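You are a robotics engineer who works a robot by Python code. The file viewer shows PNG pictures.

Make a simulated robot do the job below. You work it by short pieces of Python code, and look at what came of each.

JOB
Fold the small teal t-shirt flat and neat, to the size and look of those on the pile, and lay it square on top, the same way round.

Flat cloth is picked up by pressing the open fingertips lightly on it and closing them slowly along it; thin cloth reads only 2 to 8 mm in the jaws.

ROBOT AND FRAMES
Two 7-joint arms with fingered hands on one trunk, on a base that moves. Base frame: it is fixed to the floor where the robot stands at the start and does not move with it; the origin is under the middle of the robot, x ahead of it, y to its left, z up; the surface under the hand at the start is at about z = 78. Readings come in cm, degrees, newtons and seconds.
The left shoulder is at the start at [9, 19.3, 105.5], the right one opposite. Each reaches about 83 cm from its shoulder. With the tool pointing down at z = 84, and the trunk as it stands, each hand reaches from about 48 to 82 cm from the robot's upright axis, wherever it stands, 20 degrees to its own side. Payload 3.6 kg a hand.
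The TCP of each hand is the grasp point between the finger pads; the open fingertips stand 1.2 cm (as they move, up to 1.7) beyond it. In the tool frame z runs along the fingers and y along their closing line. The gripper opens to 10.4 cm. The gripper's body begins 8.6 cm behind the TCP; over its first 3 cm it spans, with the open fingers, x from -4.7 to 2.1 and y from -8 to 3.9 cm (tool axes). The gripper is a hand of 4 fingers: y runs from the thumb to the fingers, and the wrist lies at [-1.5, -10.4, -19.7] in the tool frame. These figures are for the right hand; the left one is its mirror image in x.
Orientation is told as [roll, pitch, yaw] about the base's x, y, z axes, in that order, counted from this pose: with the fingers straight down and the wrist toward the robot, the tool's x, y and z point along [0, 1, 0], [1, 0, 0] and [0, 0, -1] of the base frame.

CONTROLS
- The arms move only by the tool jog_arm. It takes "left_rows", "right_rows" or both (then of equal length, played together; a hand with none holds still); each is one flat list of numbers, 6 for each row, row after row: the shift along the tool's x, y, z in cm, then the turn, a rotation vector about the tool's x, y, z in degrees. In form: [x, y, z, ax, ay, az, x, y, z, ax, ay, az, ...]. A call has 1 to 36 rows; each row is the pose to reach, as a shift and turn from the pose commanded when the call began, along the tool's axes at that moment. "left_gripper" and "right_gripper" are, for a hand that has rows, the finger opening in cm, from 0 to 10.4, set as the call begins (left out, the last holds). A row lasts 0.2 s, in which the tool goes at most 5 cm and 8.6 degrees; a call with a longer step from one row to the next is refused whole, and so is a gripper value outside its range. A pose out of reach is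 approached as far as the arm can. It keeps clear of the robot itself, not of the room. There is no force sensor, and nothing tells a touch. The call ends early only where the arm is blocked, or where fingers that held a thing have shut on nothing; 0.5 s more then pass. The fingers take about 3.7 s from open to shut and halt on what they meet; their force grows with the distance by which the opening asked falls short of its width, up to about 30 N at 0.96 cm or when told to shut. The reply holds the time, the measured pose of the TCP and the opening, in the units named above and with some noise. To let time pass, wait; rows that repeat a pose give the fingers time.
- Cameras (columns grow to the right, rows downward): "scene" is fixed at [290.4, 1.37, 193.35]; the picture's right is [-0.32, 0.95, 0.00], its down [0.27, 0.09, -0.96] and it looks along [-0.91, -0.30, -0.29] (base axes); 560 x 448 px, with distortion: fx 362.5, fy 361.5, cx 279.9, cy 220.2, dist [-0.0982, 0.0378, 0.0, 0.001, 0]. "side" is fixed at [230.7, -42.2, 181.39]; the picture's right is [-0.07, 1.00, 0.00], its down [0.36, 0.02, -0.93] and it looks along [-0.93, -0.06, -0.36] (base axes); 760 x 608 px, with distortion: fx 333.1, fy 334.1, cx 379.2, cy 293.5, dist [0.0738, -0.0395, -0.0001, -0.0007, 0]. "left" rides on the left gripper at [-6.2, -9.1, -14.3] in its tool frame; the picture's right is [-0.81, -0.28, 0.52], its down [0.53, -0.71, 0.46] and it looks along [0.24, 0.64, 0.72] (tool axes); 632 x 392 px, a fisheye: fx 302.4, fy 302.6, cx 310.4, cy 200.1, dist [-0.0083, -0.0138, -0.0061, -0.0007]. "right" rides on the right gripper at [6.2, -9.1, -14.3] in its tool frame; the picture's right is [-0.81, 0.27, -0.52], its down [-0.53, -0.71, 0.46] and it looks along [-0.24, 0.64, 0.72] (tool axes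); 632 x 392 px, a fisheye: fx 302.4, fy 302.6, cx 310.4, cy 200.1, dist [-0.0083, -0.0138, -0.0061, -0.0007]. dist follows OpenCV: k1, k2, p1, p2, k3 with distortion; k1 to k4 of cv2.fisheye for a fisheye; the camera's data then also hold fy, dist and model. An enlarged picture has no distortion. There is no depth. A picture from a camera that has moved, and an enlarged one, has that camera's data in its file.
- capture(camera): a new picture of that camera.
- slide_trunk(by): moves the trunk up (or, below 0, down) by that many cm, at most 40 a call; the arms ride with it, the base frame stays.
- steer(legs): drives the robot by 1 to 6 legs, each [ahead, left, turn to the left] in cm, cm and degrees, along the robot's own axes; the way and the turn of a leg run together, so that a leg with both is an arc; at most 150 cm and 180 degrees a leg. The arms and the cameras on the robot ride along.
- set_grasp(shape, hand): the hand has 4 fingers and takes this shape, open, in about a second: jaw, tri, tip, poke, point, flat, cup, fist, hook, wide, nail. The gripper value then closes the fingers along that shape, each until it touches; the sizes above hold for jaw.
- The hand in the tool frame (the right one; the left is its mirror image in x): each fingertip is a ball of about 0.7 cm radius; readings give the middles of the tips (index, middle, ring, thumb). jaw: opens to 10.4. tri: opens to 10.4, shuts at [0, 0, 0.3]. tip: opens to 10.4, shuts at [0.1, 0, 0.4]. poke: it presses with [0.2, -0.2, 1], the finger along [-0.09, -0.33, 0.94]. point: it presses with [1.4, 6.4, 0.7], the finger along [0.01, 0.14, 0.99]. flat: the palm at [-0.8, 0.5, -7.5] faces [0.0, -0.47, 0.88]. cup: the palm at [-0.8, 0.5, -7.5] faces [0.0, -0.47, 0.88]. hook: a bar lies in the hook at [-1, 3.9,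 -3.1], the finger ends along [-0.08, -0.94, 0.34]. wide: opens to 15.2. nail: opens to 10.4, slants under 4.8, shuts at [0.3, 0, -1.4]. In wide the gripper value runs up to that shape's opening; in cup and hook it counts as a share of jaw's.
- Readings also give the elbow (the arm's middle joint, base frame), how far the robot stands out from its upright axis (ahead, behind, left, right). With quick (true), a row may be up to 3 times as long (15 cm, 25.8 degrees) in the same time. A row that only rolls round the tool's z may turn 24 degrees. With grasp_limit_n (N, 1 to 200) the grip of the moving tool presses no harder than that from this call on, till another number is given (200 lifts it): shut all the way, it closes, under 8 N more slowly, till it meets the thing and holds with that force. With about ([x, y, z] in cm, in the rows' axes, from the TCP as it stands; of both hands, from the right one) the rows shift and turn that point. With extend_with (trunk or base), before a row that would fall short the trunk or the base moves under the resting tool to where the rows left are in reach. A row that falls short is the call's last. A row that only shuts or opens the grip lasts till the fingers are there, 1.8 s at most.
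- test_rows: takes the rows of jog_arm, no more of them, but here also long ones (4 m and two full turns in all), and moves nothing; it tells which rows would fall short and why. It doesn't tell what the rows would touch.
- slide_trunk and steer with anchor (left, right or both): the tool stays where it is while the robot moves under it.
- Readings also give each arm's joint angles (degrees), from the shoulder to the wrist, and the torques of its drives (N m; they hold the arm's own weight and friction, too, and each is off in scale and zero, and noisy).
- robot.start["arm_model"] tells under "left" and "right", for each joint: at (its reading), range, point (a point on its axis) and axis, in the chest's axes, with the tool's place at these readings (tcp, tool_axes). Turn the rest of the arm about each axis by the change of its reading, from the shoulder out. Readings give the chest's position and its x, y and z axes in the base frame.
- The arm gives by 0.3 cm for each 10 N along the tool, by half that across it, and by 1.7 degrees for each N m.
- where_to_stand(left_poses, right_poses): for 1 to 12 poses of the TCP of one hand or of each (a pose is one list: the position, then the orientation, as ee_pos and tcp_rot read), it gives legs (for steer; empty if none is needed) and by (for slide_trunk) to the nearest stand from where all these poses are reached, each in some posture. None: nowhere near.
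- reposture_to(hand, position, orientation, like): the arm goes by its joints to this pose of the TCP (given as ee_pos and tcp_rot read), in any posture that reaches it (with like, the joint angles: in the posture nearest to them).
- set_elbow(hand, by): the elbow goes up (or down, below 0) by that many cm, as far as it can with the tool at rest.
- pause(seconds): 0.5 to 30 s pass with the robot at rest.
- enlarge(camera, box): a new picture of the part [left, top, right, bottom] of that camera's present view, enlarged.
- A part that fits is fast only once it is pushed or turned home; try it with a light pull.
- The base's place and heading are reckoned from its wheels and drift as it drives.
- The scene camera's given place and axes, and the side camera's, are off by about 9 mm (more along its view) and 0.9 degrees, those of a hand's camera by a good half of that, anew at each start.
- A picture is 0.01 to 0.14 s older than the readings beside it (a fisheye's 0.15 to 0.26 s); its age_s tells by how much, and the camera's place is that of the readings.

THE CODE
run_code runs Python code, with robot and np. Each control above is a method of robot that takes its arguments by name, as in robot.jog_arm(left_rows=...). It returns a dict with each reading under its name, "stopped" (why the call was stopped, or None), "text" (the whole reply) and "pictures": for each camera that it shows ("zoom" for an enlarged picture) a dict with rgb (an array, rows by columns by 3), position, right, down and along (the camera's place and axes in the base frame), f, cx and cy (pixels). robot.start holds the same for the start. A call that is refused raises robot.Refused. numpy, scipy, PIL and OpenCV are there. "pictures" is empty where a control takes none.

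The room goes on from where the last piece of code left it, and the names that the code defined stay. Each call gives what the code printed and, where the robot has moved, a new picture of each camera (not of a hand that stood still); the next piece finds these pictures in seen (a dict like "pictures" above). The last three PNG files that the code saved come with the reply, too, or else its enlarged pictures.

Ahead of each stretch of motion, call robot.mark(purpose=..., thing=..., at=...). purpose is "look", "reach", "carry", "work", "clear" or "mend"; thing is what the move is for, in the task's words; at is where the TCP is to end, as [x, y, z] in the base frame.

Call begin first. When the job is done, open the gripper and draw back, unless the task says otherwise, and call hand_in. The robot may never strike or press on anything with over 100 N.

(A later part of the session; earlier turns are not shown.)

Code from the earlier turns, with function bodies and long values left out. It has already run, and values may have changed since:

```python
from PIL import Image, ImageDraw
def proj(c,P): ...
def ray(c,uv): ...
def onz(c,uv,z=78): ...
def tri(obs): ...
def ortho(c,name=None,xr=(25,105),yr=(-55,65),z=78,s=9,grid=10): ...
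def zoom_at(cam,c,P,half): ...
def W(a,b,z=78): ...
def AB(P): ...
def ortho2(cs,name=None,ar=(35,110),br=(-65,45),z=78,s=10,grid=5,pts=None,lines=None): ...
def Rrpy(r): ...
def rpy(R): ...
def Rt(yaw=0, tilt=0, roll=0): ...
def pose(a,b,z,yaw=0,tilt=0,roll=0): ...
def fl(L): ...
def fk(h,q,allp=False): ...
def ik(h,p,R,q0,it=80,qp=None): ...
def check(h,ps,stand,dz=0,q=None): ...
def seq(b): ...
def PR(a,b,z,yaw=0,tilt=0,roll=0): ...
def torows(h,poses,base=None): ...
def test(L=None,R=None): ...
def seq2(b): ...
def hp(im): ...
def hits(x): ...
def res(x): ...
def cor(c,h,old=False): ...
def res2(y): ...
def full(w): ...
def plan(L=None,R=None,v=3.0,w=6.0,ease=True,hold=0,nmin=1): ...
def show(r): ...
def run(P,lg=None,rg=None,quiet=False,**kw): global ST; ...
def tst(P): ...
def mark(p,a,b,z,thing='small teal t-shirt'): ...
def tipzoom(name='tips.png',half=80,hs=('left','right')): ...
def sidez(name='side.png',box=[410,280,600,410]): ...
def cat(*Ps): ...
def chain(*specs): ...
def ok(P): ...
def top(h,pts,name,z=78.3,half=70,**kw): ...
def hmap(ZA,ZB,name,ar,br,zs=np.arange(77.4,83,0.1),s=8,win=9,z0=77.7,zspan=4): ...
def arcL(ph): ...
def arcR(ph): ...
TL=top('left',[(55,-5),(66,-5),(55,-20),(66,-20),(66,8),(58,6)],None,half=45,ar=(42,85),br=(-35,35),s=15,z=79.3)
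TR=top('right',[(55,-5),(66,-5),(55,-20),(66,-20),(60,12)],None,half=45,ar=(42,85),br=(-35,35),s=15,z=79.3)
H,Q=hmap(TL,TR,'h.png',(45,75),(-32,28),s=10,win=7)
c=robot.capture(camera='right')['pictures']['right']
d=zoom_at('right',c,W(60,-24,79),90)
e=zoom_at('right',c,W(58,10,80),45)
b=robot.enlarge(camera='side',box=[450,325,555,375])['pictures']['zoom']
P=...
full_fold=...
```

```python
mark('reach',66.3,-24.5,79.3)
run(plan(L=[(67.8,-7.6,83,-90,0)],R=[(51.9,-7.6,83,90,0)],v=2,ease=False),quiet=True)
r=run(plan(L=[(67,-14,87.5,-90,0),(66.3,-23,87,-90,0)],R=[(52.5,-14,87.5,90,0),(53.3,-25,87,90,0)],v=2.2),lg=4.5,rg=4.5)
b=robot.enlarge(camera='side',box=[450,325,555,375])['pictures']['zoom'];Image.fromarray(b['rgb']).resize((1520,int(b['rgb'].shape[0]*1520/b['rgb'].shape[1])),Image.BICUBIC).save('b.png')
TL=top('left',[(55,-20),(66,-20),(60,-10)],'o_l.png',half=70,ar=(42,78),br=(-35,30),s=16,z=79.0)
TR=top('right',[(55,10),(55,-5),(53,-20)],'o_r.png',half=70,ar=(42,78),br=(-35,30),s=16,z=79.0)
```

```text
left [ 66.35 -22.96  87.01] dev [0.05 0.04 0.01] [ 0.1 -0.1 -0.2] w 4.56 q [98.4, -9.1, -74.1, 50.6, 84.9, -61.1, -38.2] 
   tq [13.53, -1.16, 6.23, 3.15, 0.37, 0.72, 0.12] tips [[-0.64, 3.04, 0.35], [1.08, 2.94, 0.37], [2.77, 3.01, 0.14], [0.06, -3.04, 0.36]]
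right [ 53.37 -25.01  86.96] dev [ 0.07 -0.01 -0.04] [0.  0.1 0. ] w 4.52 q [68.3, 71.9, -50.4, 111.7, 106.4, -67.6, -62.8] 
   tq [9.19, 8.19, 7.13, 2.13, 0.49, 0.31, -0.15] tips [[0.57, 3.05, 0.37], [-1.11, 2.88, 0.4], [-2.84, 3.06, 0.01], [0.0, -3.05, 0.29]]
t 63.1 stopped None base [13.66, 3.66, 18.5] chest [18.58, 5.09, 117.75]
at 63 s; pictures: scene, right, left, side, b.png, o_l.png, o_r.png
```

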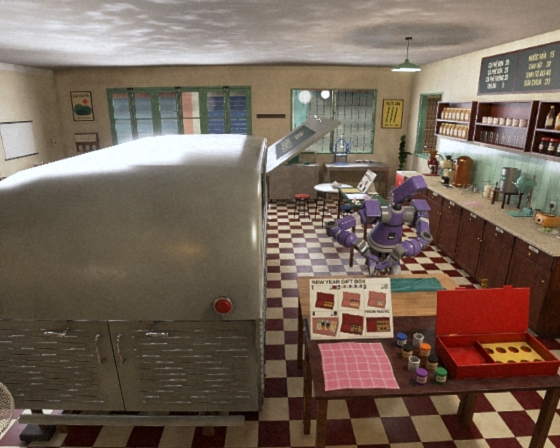

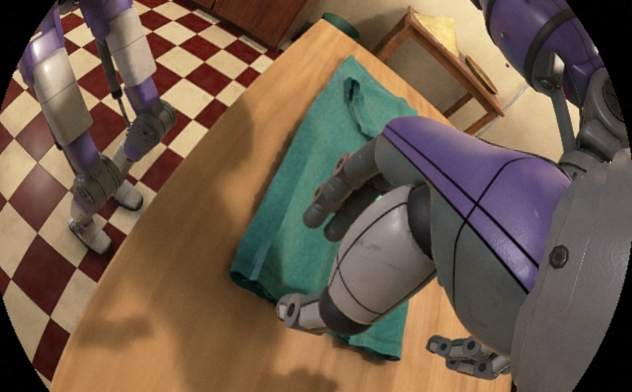

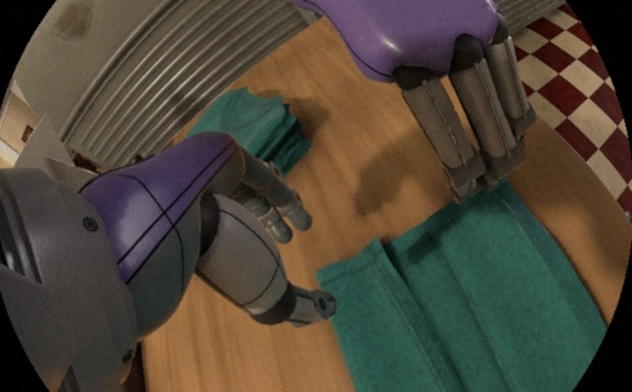

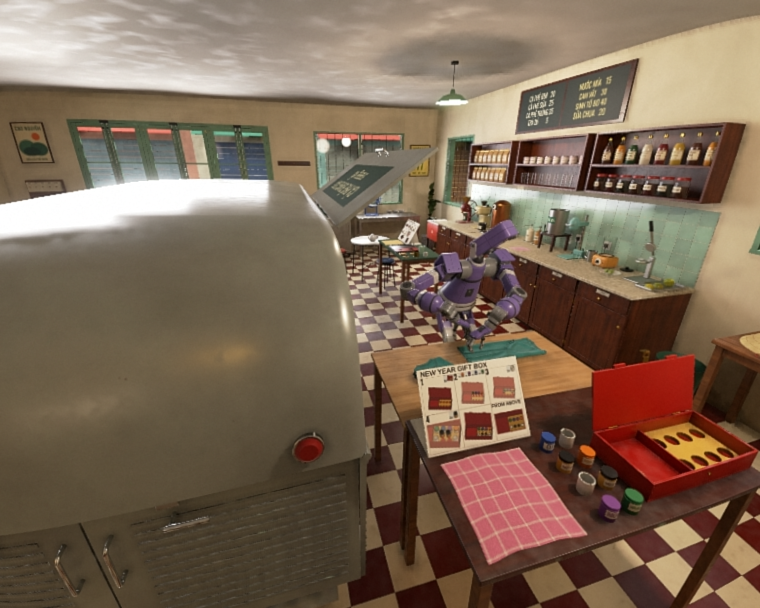

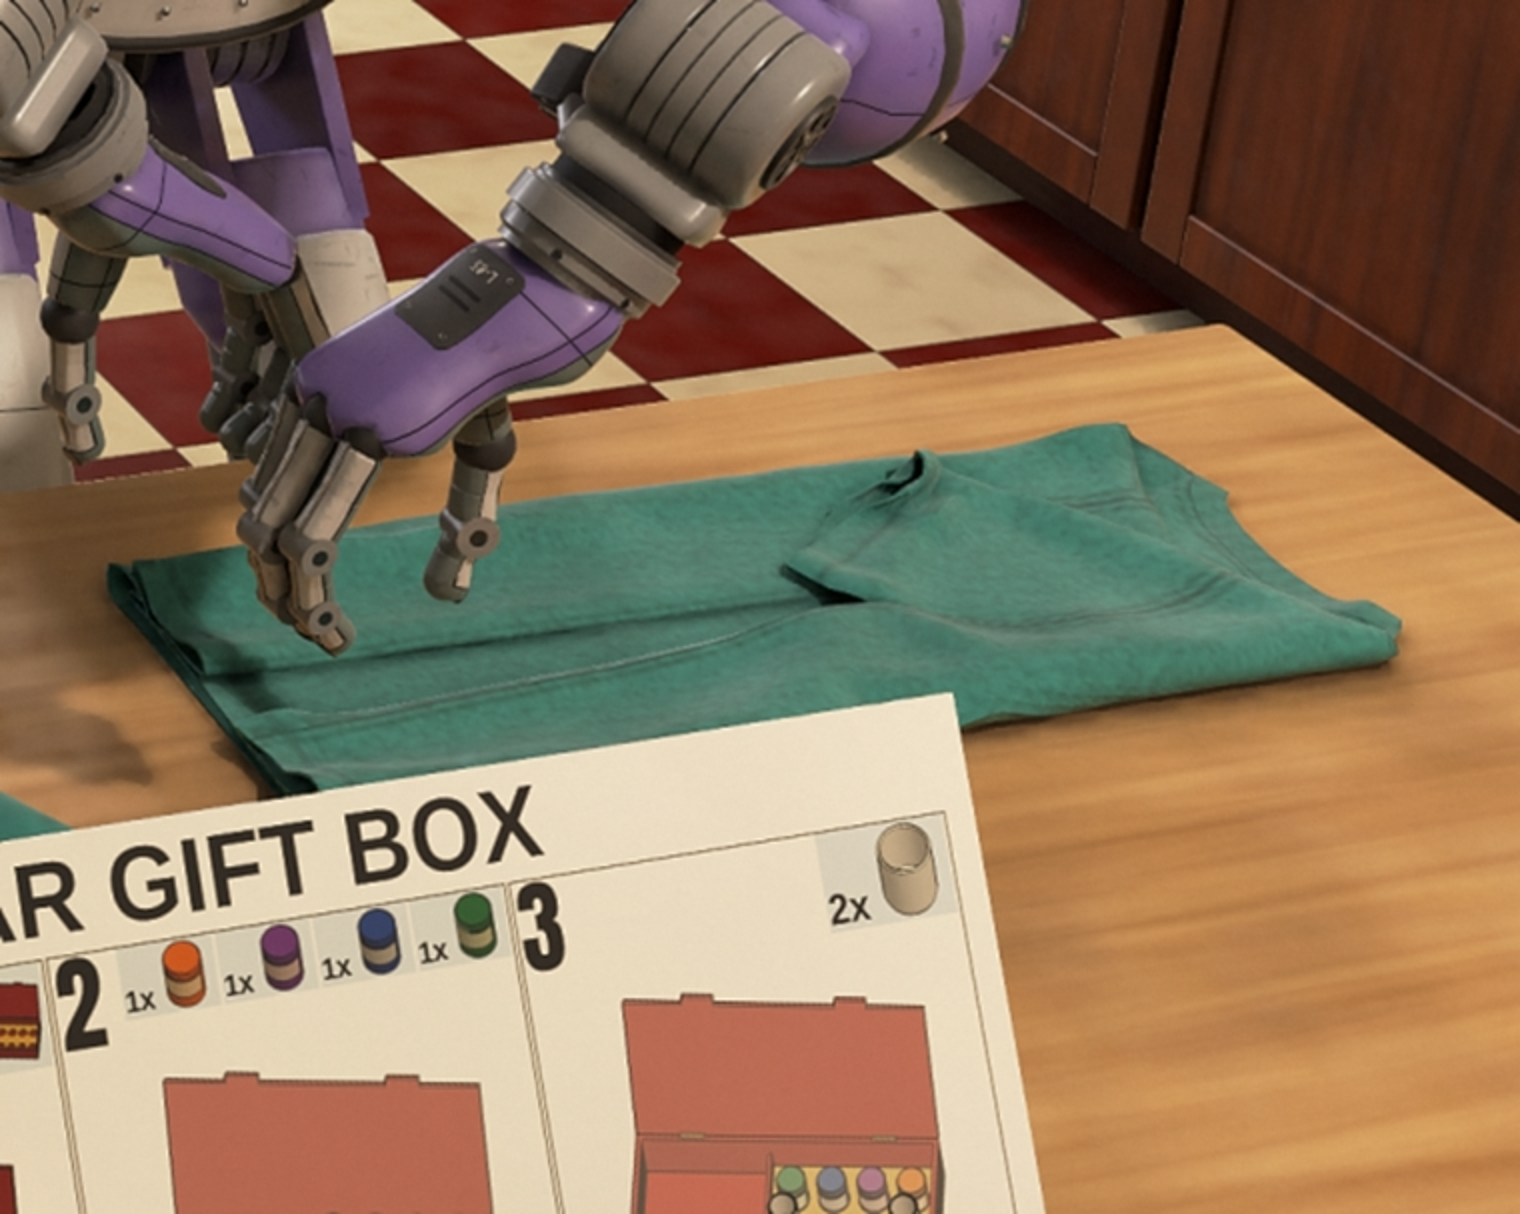

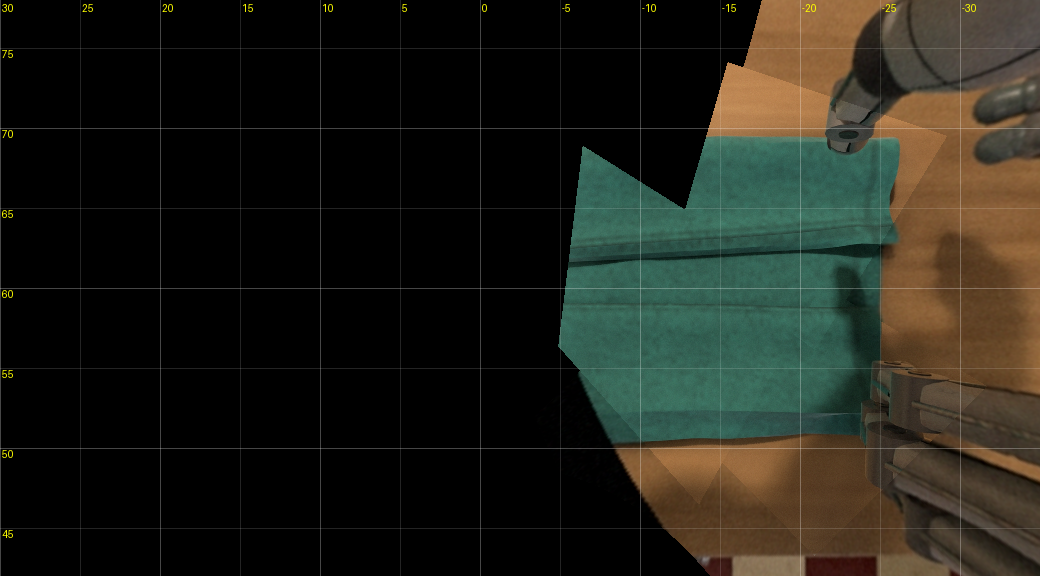

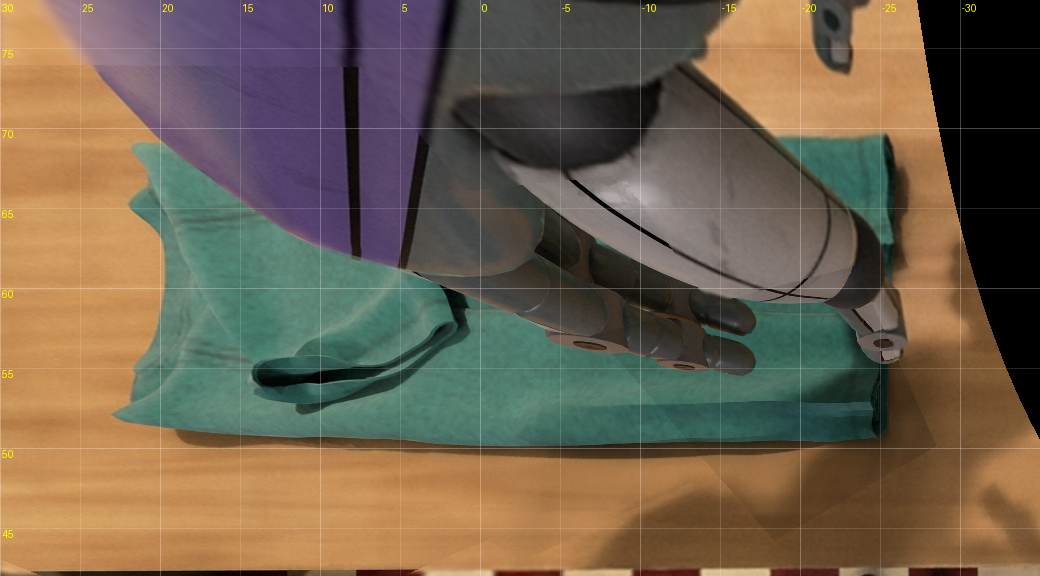

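```python
mark('reach',66.2,-25.2,79.1)
P=chain(dict(L=[(66.2,-25.2,81,-90,-5)],R=[(53.8,-24.7,81,90,4)],v=2),dict(L=[(66.2,-25.2,79.0,-90,-5)],R=[(53.8,-24.7,79.0,90,4)],v=0.7,ease=False))
if ok(P):
    r=run(P);tipzoom('t1.png')
    mark('work',66.2,-23.2,79.1)
    r=run(plan(L=[(66.2,-23.2,79.0,-90,-3)],R=[(53.8,-22.6,79.0,90,2)],nmin=7,ease=False,hold=3),lg=0,rg=0);tipzoom('t2.png')
```

```text
9 rows: ['left hand would fall short: row 8, 9 (row 8: joint 2 at its end (1 is at the shoulder); short by 0.7 cm and 0.0 degrees; the last pose is in reach with the trunk moved by -5.0 cm; with extend_with the robot looks for a place from which the rows are in reach)']
at 63 s; pictures: scene, side
```

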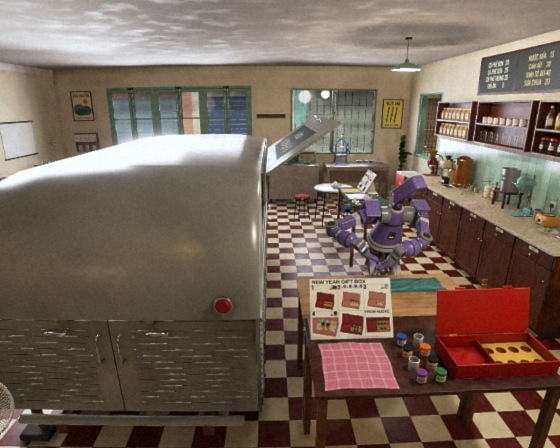

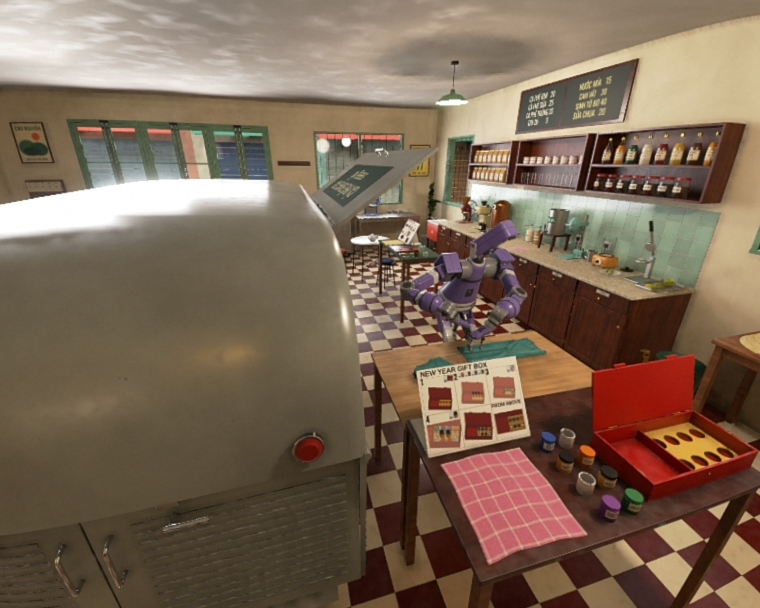

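```python
mark('reach',66.2,-25.0,79.1)
P=chain(dict(L=[(66.3,-25.0,81,-82,-3)],R=[(53.8,-24.7,81,90,4)],v=2),dict(L=[(66.3,-25.0,79.0,-82,-3)],R=[(53.8,-24.7,79.0,90,4)],v=0.7,ease=False))
if ok(P):
    r=run(P);tipzoom('t1.png')
```

```text
9 rows: ['every row is in reach']
left [ 66.31 -25.05  79.31] dev [ 0.01 -0.05  0.31] [-0.1 -0.1  0.2] w 4.56 q [95.2, -18.6, -83.9, 32.7, 87.8, -50.5, -38.6] 
   tq [10.45, -1.6, 2.57, 1.97, -0.02, -0.11, 0.03] tips [[-0.64, 2.99, 0.43], [1.04, 2.88, 0.39], [2.77, 3.01, 0.14], [0.06, -3.04, 0.36]]
right [ 53.86 -24.64  79.39] dev [0.06 0.06 0.39] [ 0.4 -0.3 -0.2] w 4.56 q [61.8, 66.9, -54.3, 102.0, 107.1, -60.4, -74.8] 
   tq [7.69, 8.02, 4.48, 1.62, -0.16, 0.14, -0.17] tips [[0.57, 3.05, 0.37], [-1.11, 2.88, 0.4], [-2.84, 3.06, 0.01], [0.1, -3.05, 0.28]]
t 65.6 stopped None base [13.66, 3.66, 18.5] chest [18.46, 5.1, 117.86]
at 66 s; pictures: scene, right, left, side, t1.png
```

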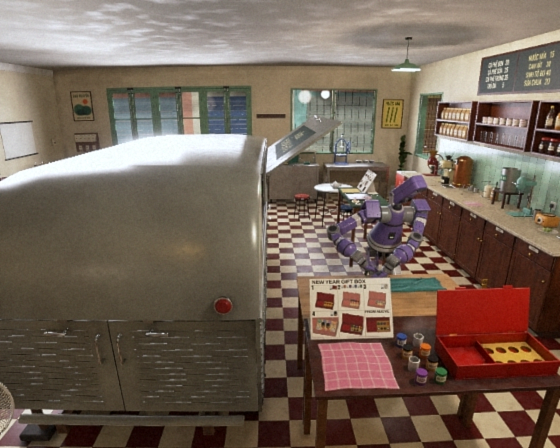

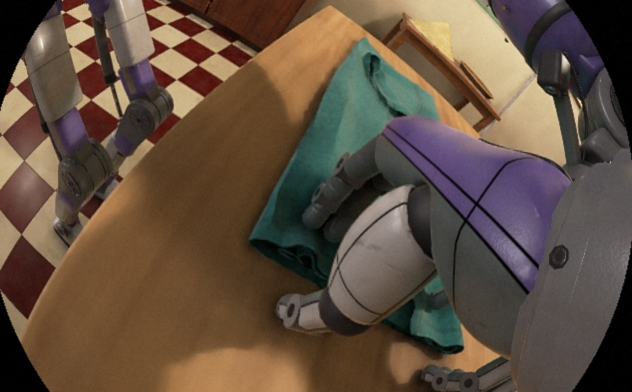

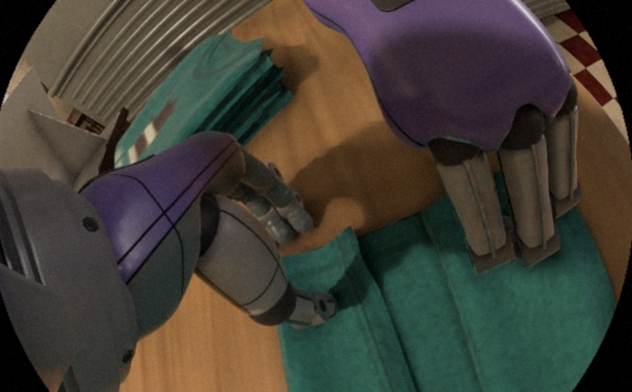

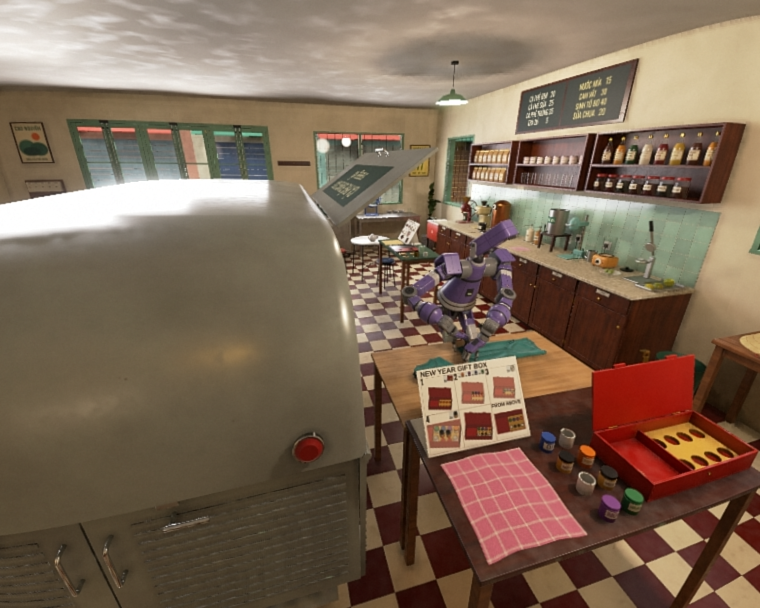

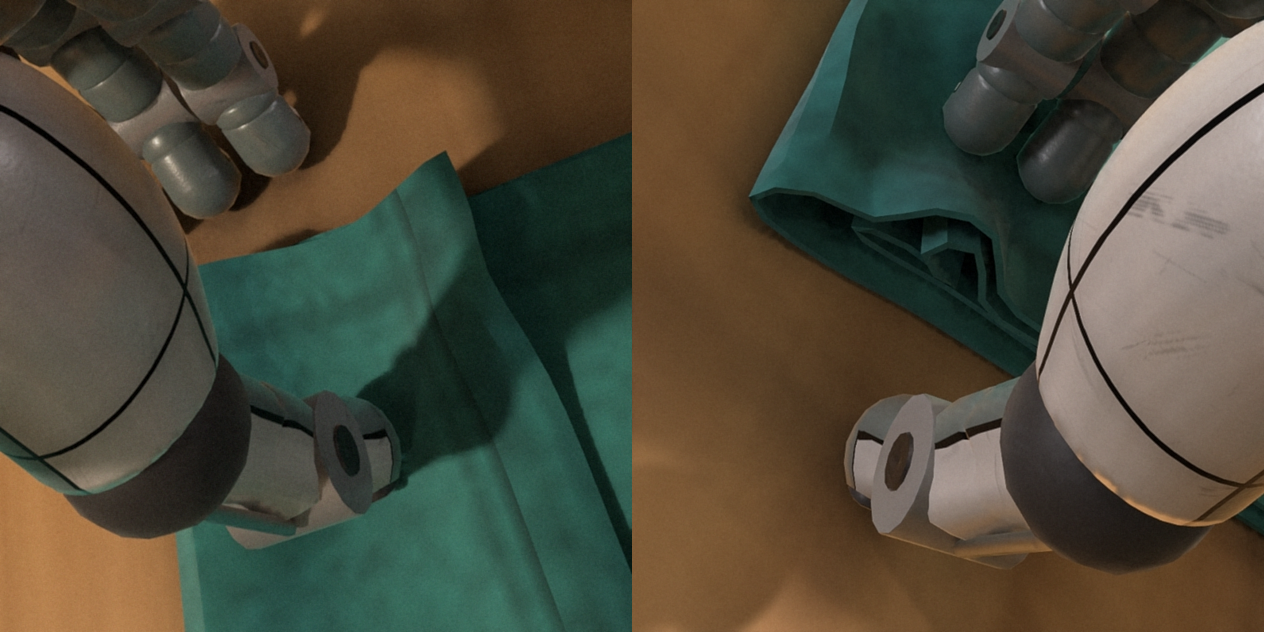

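```python
mark('work',66.1,-23.0,79.1)
r=run(plan(L=[(66.05,-23.0,79.0,-82,-2)],R=[(53.8,-22.6,79.0,90,2)],nmin=7,ease=False,hold=3),lg=0,rg=0);tipzoom('t2.png')
```

```text
left [ 66.02 -23.13  79.47] dev [-0.03 -0.13  0.47] [-0.2  0.   0.1] w 0.0 q [94.7, -11.0, -84.8, 45.1, 85.4, -49.5, -32.9] 
   tq [10.36, -0.22, 2.92, 0.85, -0.43, 0.31, 0.0] tips [[-0.6, 0.31, 0.44], [1.39, 0.29, 0.48], [2.8, 0.03, -0.03], [0.05, -1.22, 0.36]]
right [ 53.98 -22.46  79.47] dev [0.18 0.14 0.47] [-0.3 -0.4  0. ] w 0.0 q [63.2, 64.7, -55.4, 104.7, 102.1, -59.8, -68.5] 
   tq [6.77, 8.28, 3.68, 1.08, -0.29, -0.44, -0.11] tips [[0.88, 0.07, 0.42], [-0.88, 0.27, 0.42], [-2.75, -0.11, 0.15], [0.04, -1.01, 0.31]]
t 68.1 stopped None base [13.66, 3.66, 18.5] chest [18.43, 5.12, 117.86]
at 69 s; pictures: scene, right, left, side, t2.png
```

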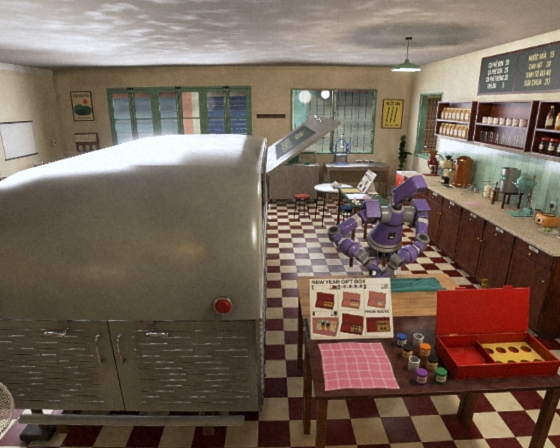

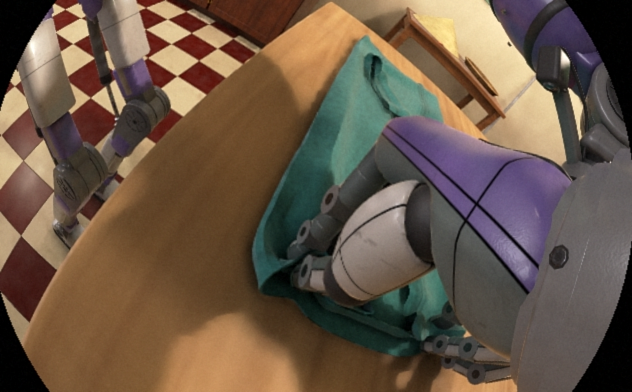

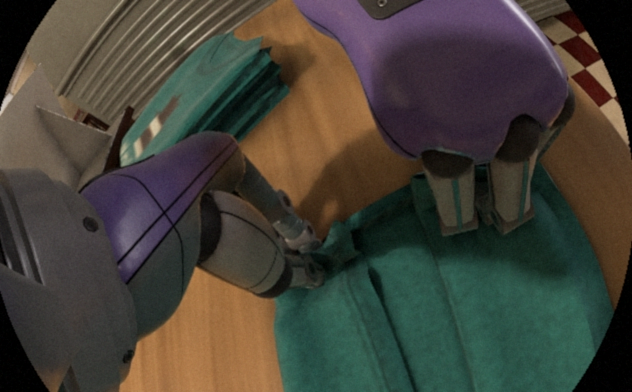

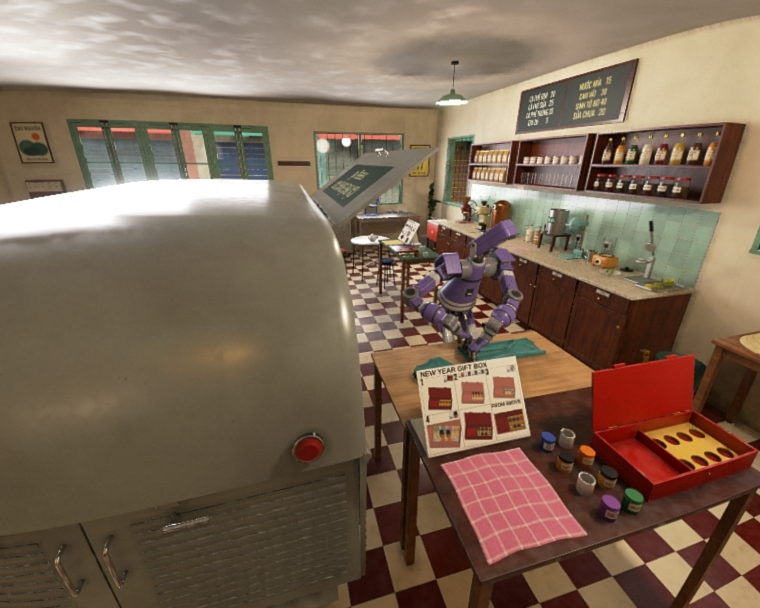

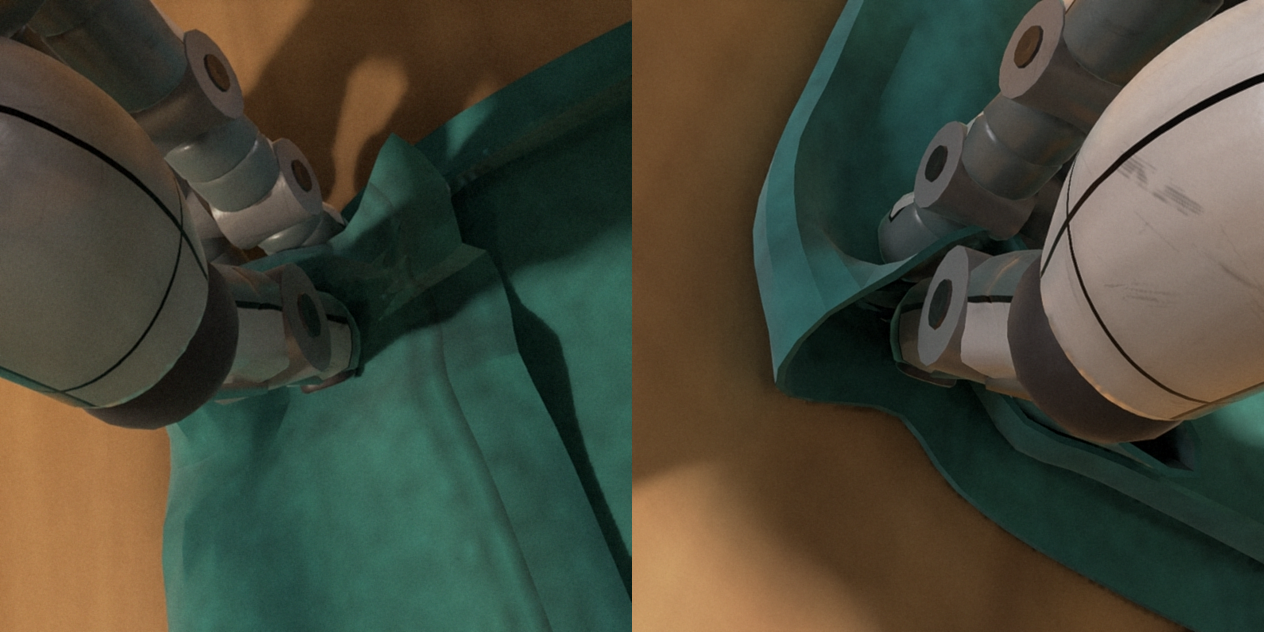

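```python
mark('work',66.1,-17,88)
P=plan(L=[(66.1,-22,82.5,-84,-3),(66.1,-17.5,88,-86,-3)],R=[(53.7,-21.5,82.5,90,3),(53.6,-17,88,90,3)],v=1.5)
if ok(P):
    r=run(P);tipzoom('t2.png',half=130);sidez(box=[440,300,560,390]);
```

```text
10 rows: ['every row is in reach']
left [ 66.13 -17.52  87.99] dev [ 0.03 -0.02 -0.01] [-0.1 -0.2  0.1] w 0.0 q [103.1, 2.5, -82.8, 65.8, 89.0, -58.8, -27.5] 
   tq [14.21, -0.47, 7.01, 1.74, 0.43, 0.54, 0.05] tips [[-0.54, 0.47, 0.51], [1.39, 0.29, 0.48], [2.8, 0.03, -0.03], [0.04, -0.96, 0.42]]
right [ 53.63 -17.    88.04] dev [ 0.03 -0.    0.04] [-0.1 -0.1 -0.1] w 0.0 q [72.6, 63.4, -53.9, 116.6, 100.1, -64.9, -50.0] 
   tq [10.66, 5.61, 6.94, 2.27, 0.47, 0.47, -0.12] tips [[0.71, 0.17, 0.35], [-1.03, 0.28, 0.4], [-2.75, -0.11, 0.15], [-0.11, -0.92, 0.25]]
t 71.1 stopped None base [13.65, 3.65, 18.5] chest [18.56, 5.08, 117.86]
at 72 s; pictures: scene, right, left, side, t2.png, side.png
```

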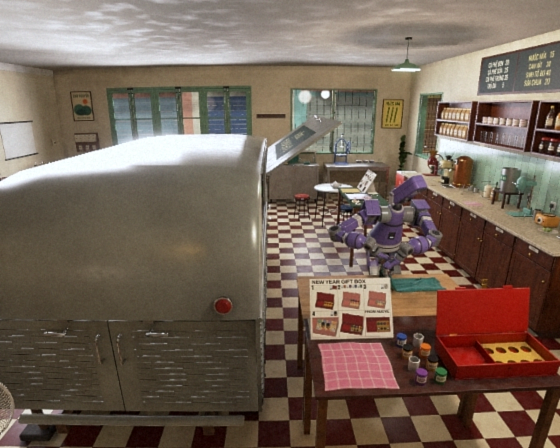

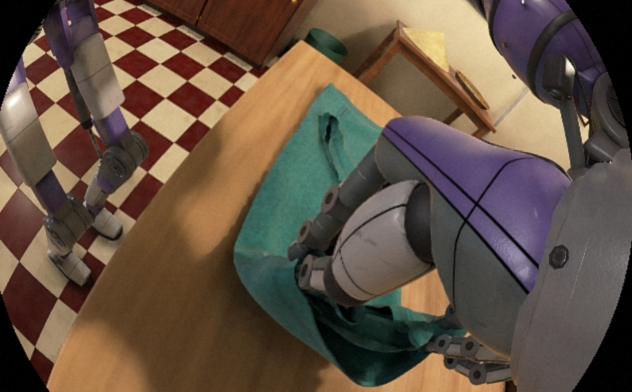

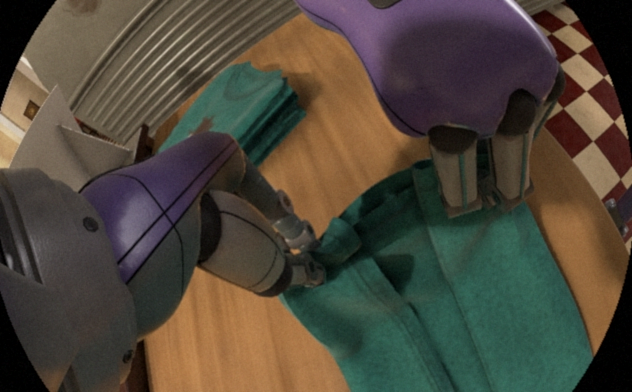

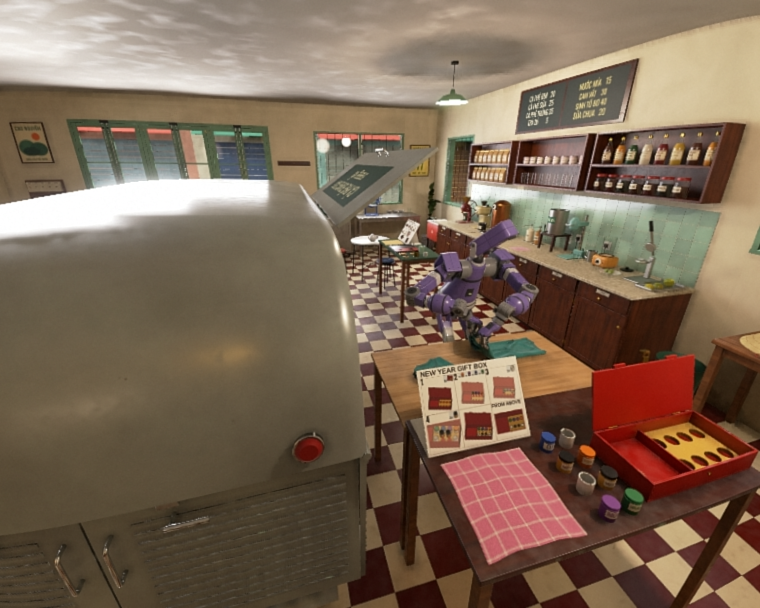

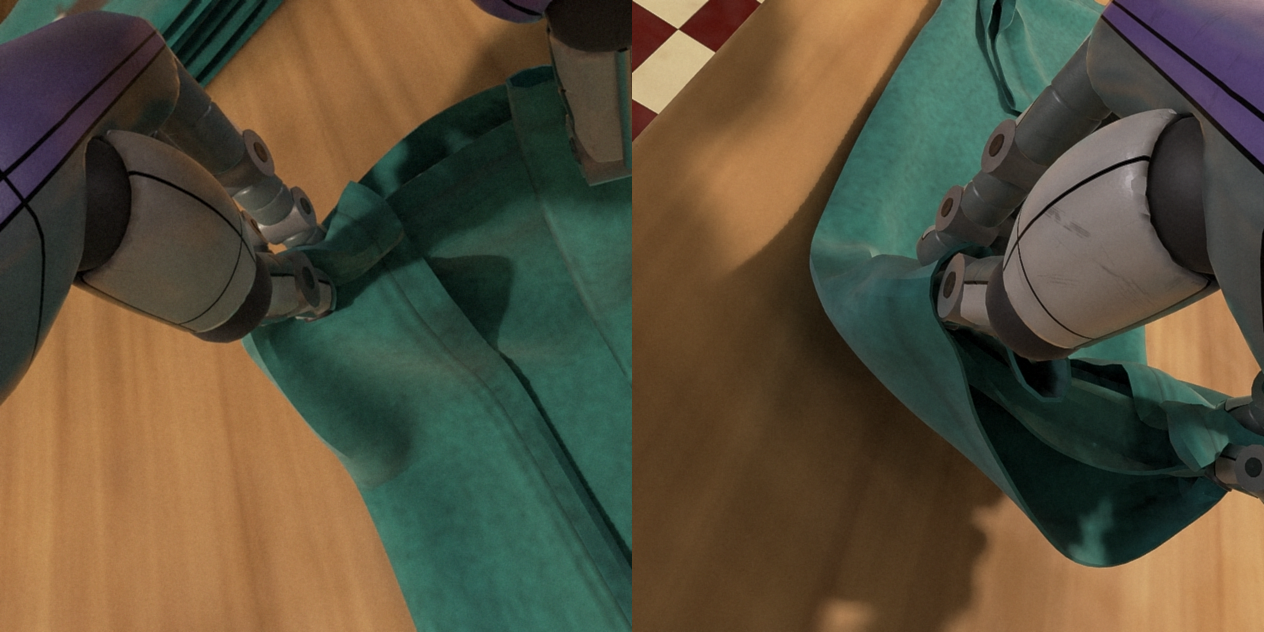

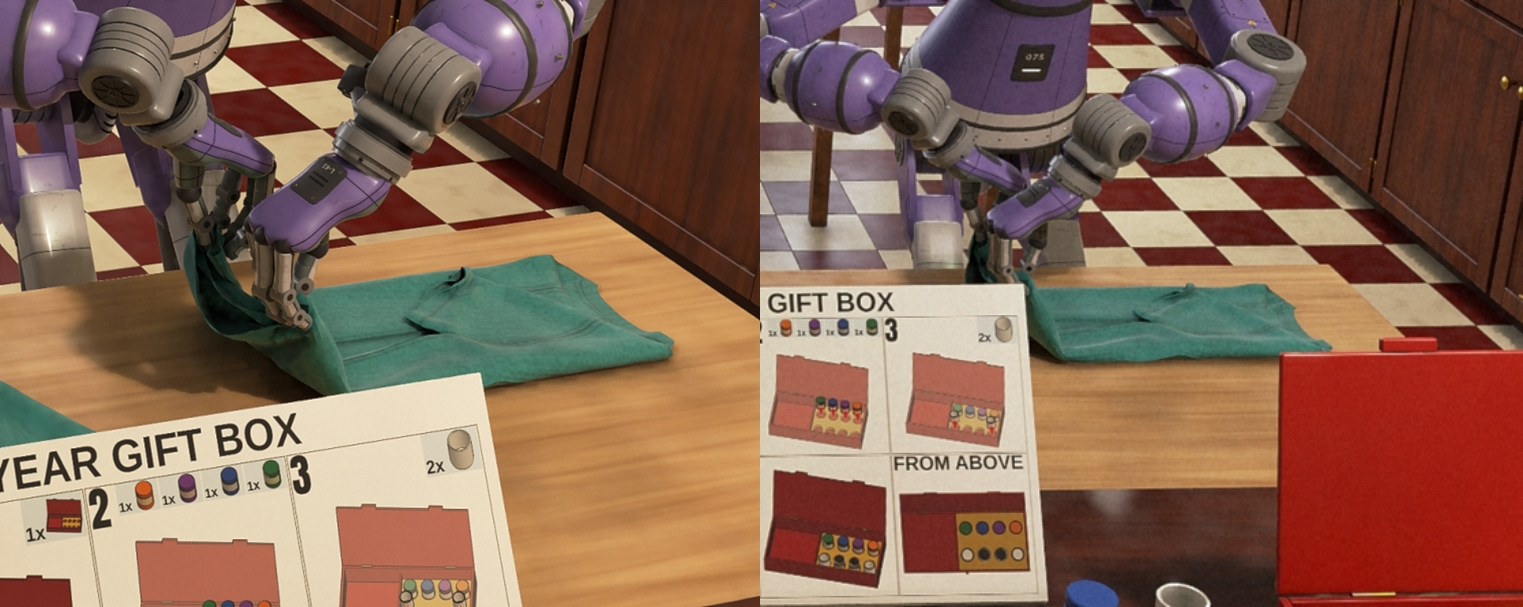

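```python
mark('work',66.4,1,98)
P=plan(L=[(66.3,-11,94.5,-88,0),(66.4,1,98,-90,5)],R=[(53.2,-10.6,94.5,90,0),(53.0,1.3,98,90,-5)],v=2.0)
if ok(P):
    r=run(P);tipzoom('t2.png',half=130);sidez(box=[440,290,560,380]);
```

```text
13 rows: ['every row is in reach']
left [66.46  1.   97.97] dev [ 0.06  0.   -0.03] [ 0.1  0.  -0.2] w 0.0 q [104.7, 34.7, -70.4, 88.5, 105.1, -68.6, -41.0] 
   tq [13.63, 0.84, 7.98, 1.04, 0.57, 0.57, 0.1] tips [[-0.54, 0.47, 0.51], [1.39, 0.29, 0.48], [2.8, 0.03, -0.03], [-0.07, -0.97, 0.4]]
right [53.07  1.29 98.01] dev [ 0.07 -0.01  0.01] [-0.2  0.1 -0.2] w 0.0 q [97.1, 29.1, -62.9, 117.4, 85.1, -80.7, -8.0] 
   tq [13.58, 0.76, 7.5, 1.49, 0.11, 0.65, -0.18] tips [[0.71, 0.17, 0.35], [-1.03, 0.28, 0.4], [-2.75, -0.11, 0.15], [-0.11, -0.92, 0.25]]
t 74.7 stopped None base [13.65, 3.65, 18.5] chest [18.56, 5.07, 117.85]
at 75 s; pictures: scene, right, left, side, t2.png, side.png
```

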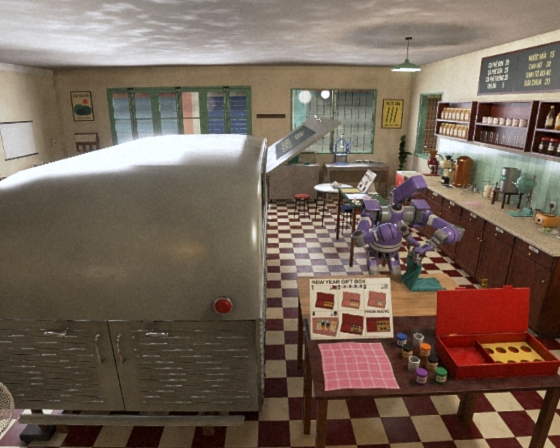

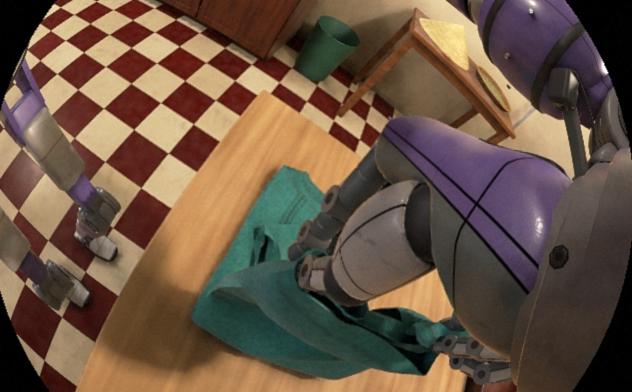

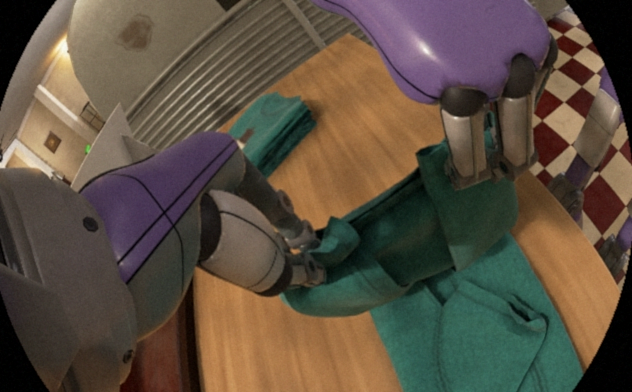

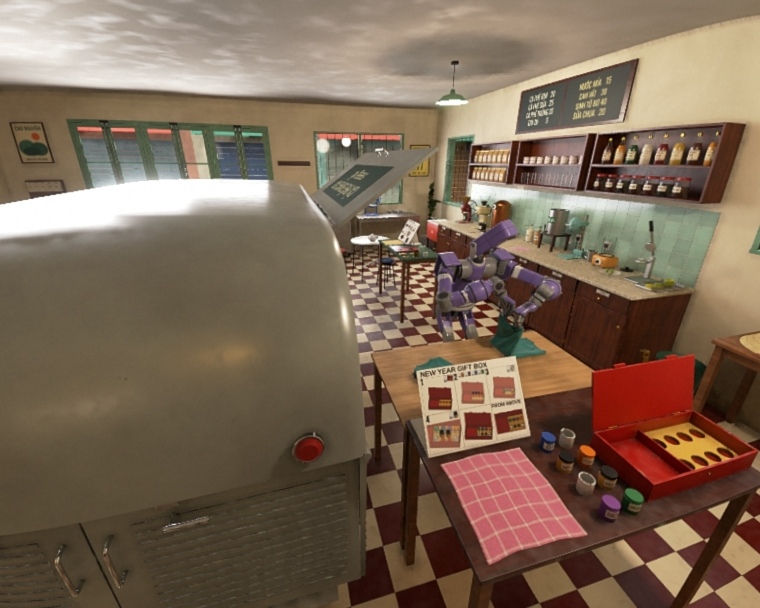

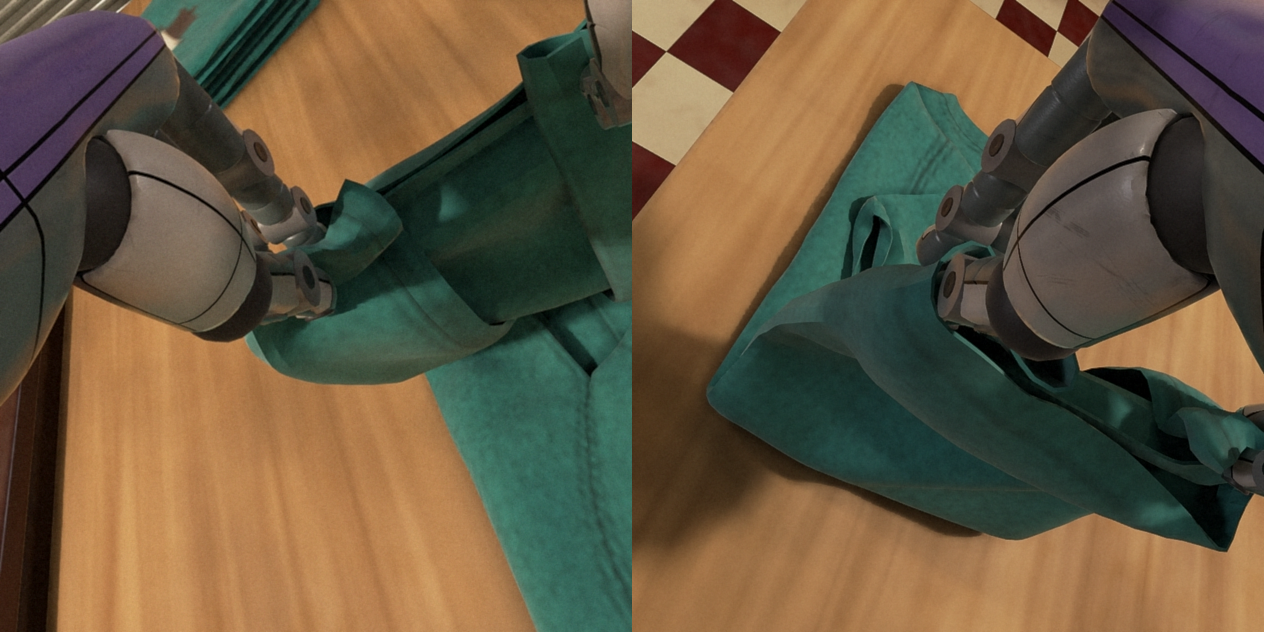

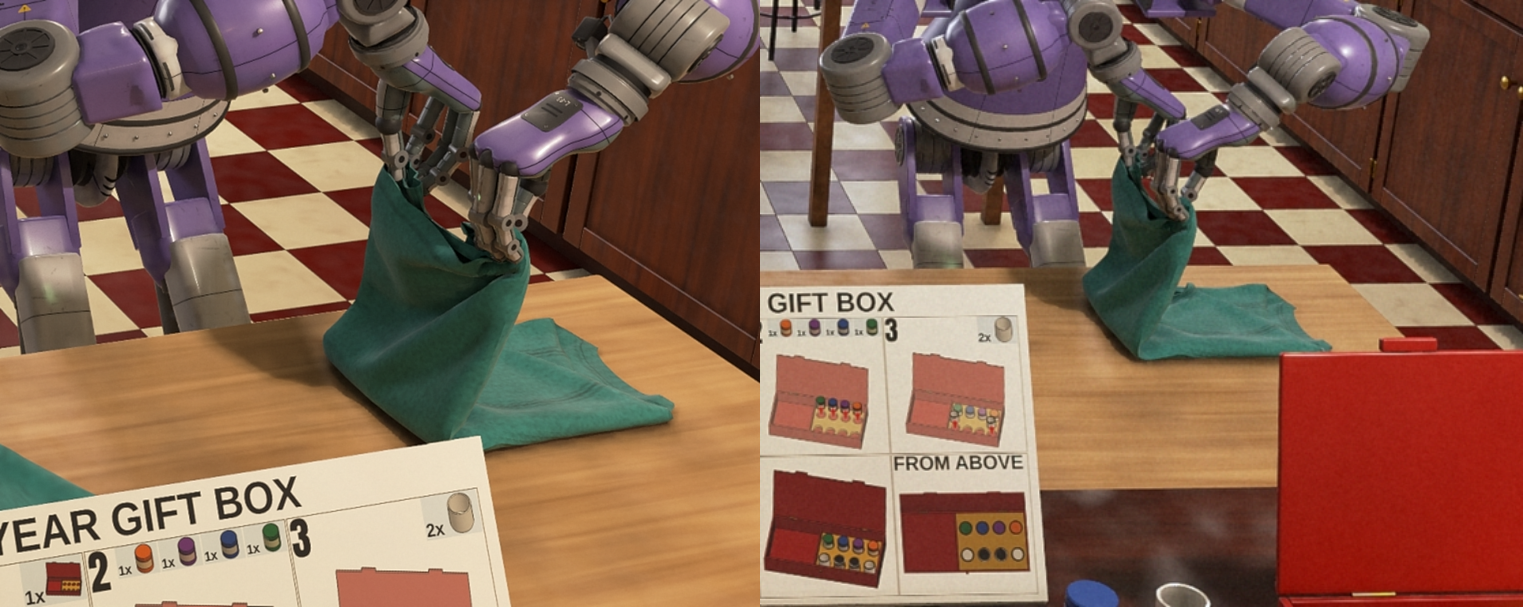

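```python
mark('work',67.4,20,82.5)
P=plan(L=[(66.9,8,95.8,-90,10),(67.3,14.5,90.5,-90,16),(67.4,18.8,85,-90,20),(67.4,20.0,82.5,-90,22)],R=[(52.3,8.2,95.8,90,-10),(51.9,14.7,90.5,90,-16),(51.9,19,85,90,-20),(51.9,20.3,82.5,90,-22)],v=1.8)
if ok(P):
    r=run(P);tipzoom('t2.png',half=130);sidez(box=[470,305,570,380]);
    TL=top('left',[(55,5),(66,5),(60,15)],'o_l.png',half=80,ar=(42,78),br=(-15,35),s=18,z=80.0)
```

```text
17 rows: ['every row is in reach']
left [67.37 19.97 82.48] dev [-0.03 -0.03 -0.02] [ 0.1 -0.1 -0.1] w 0.0 q [79.4, 45.5, -57.1, 59.0, 126.2, -77.4, -94.7] 
   tq [12.78, 4.19, 5.91, 1.67, 0.9, 0.05, 0.08] tips [[-0.57, 0.58, 0.47], [1.3, 0.0, 0.5], [2.8, 0.03, -0.03], [-0.18, -0.86, 0.35]]
right [51.95 20.35 82.47] dev [ 0.05  0.05 -0.03] [-0.4 -0.1 -0.2] w 0.0 q [97.7, -13.3, -90.3, 72.8, 70.9, -73.1, -4.3] 
   tq [13.32, -3.09, 6.85, 2.63, 0.15, 0.37, -0.04] tips [[0.71, 0.17, 0.35], [-1.03, 0.28, 0.4], [-2.75, -0.11, 0.15], [-0.11, -0.92, 0.25]]
t 78.9 stopped None base [13.65, 3.66, 18.5] chest [18.58, 5.09, 117.77]
at 79 s; pictures: scene, right, left, side, t2.png, side.png, o_l.png
```

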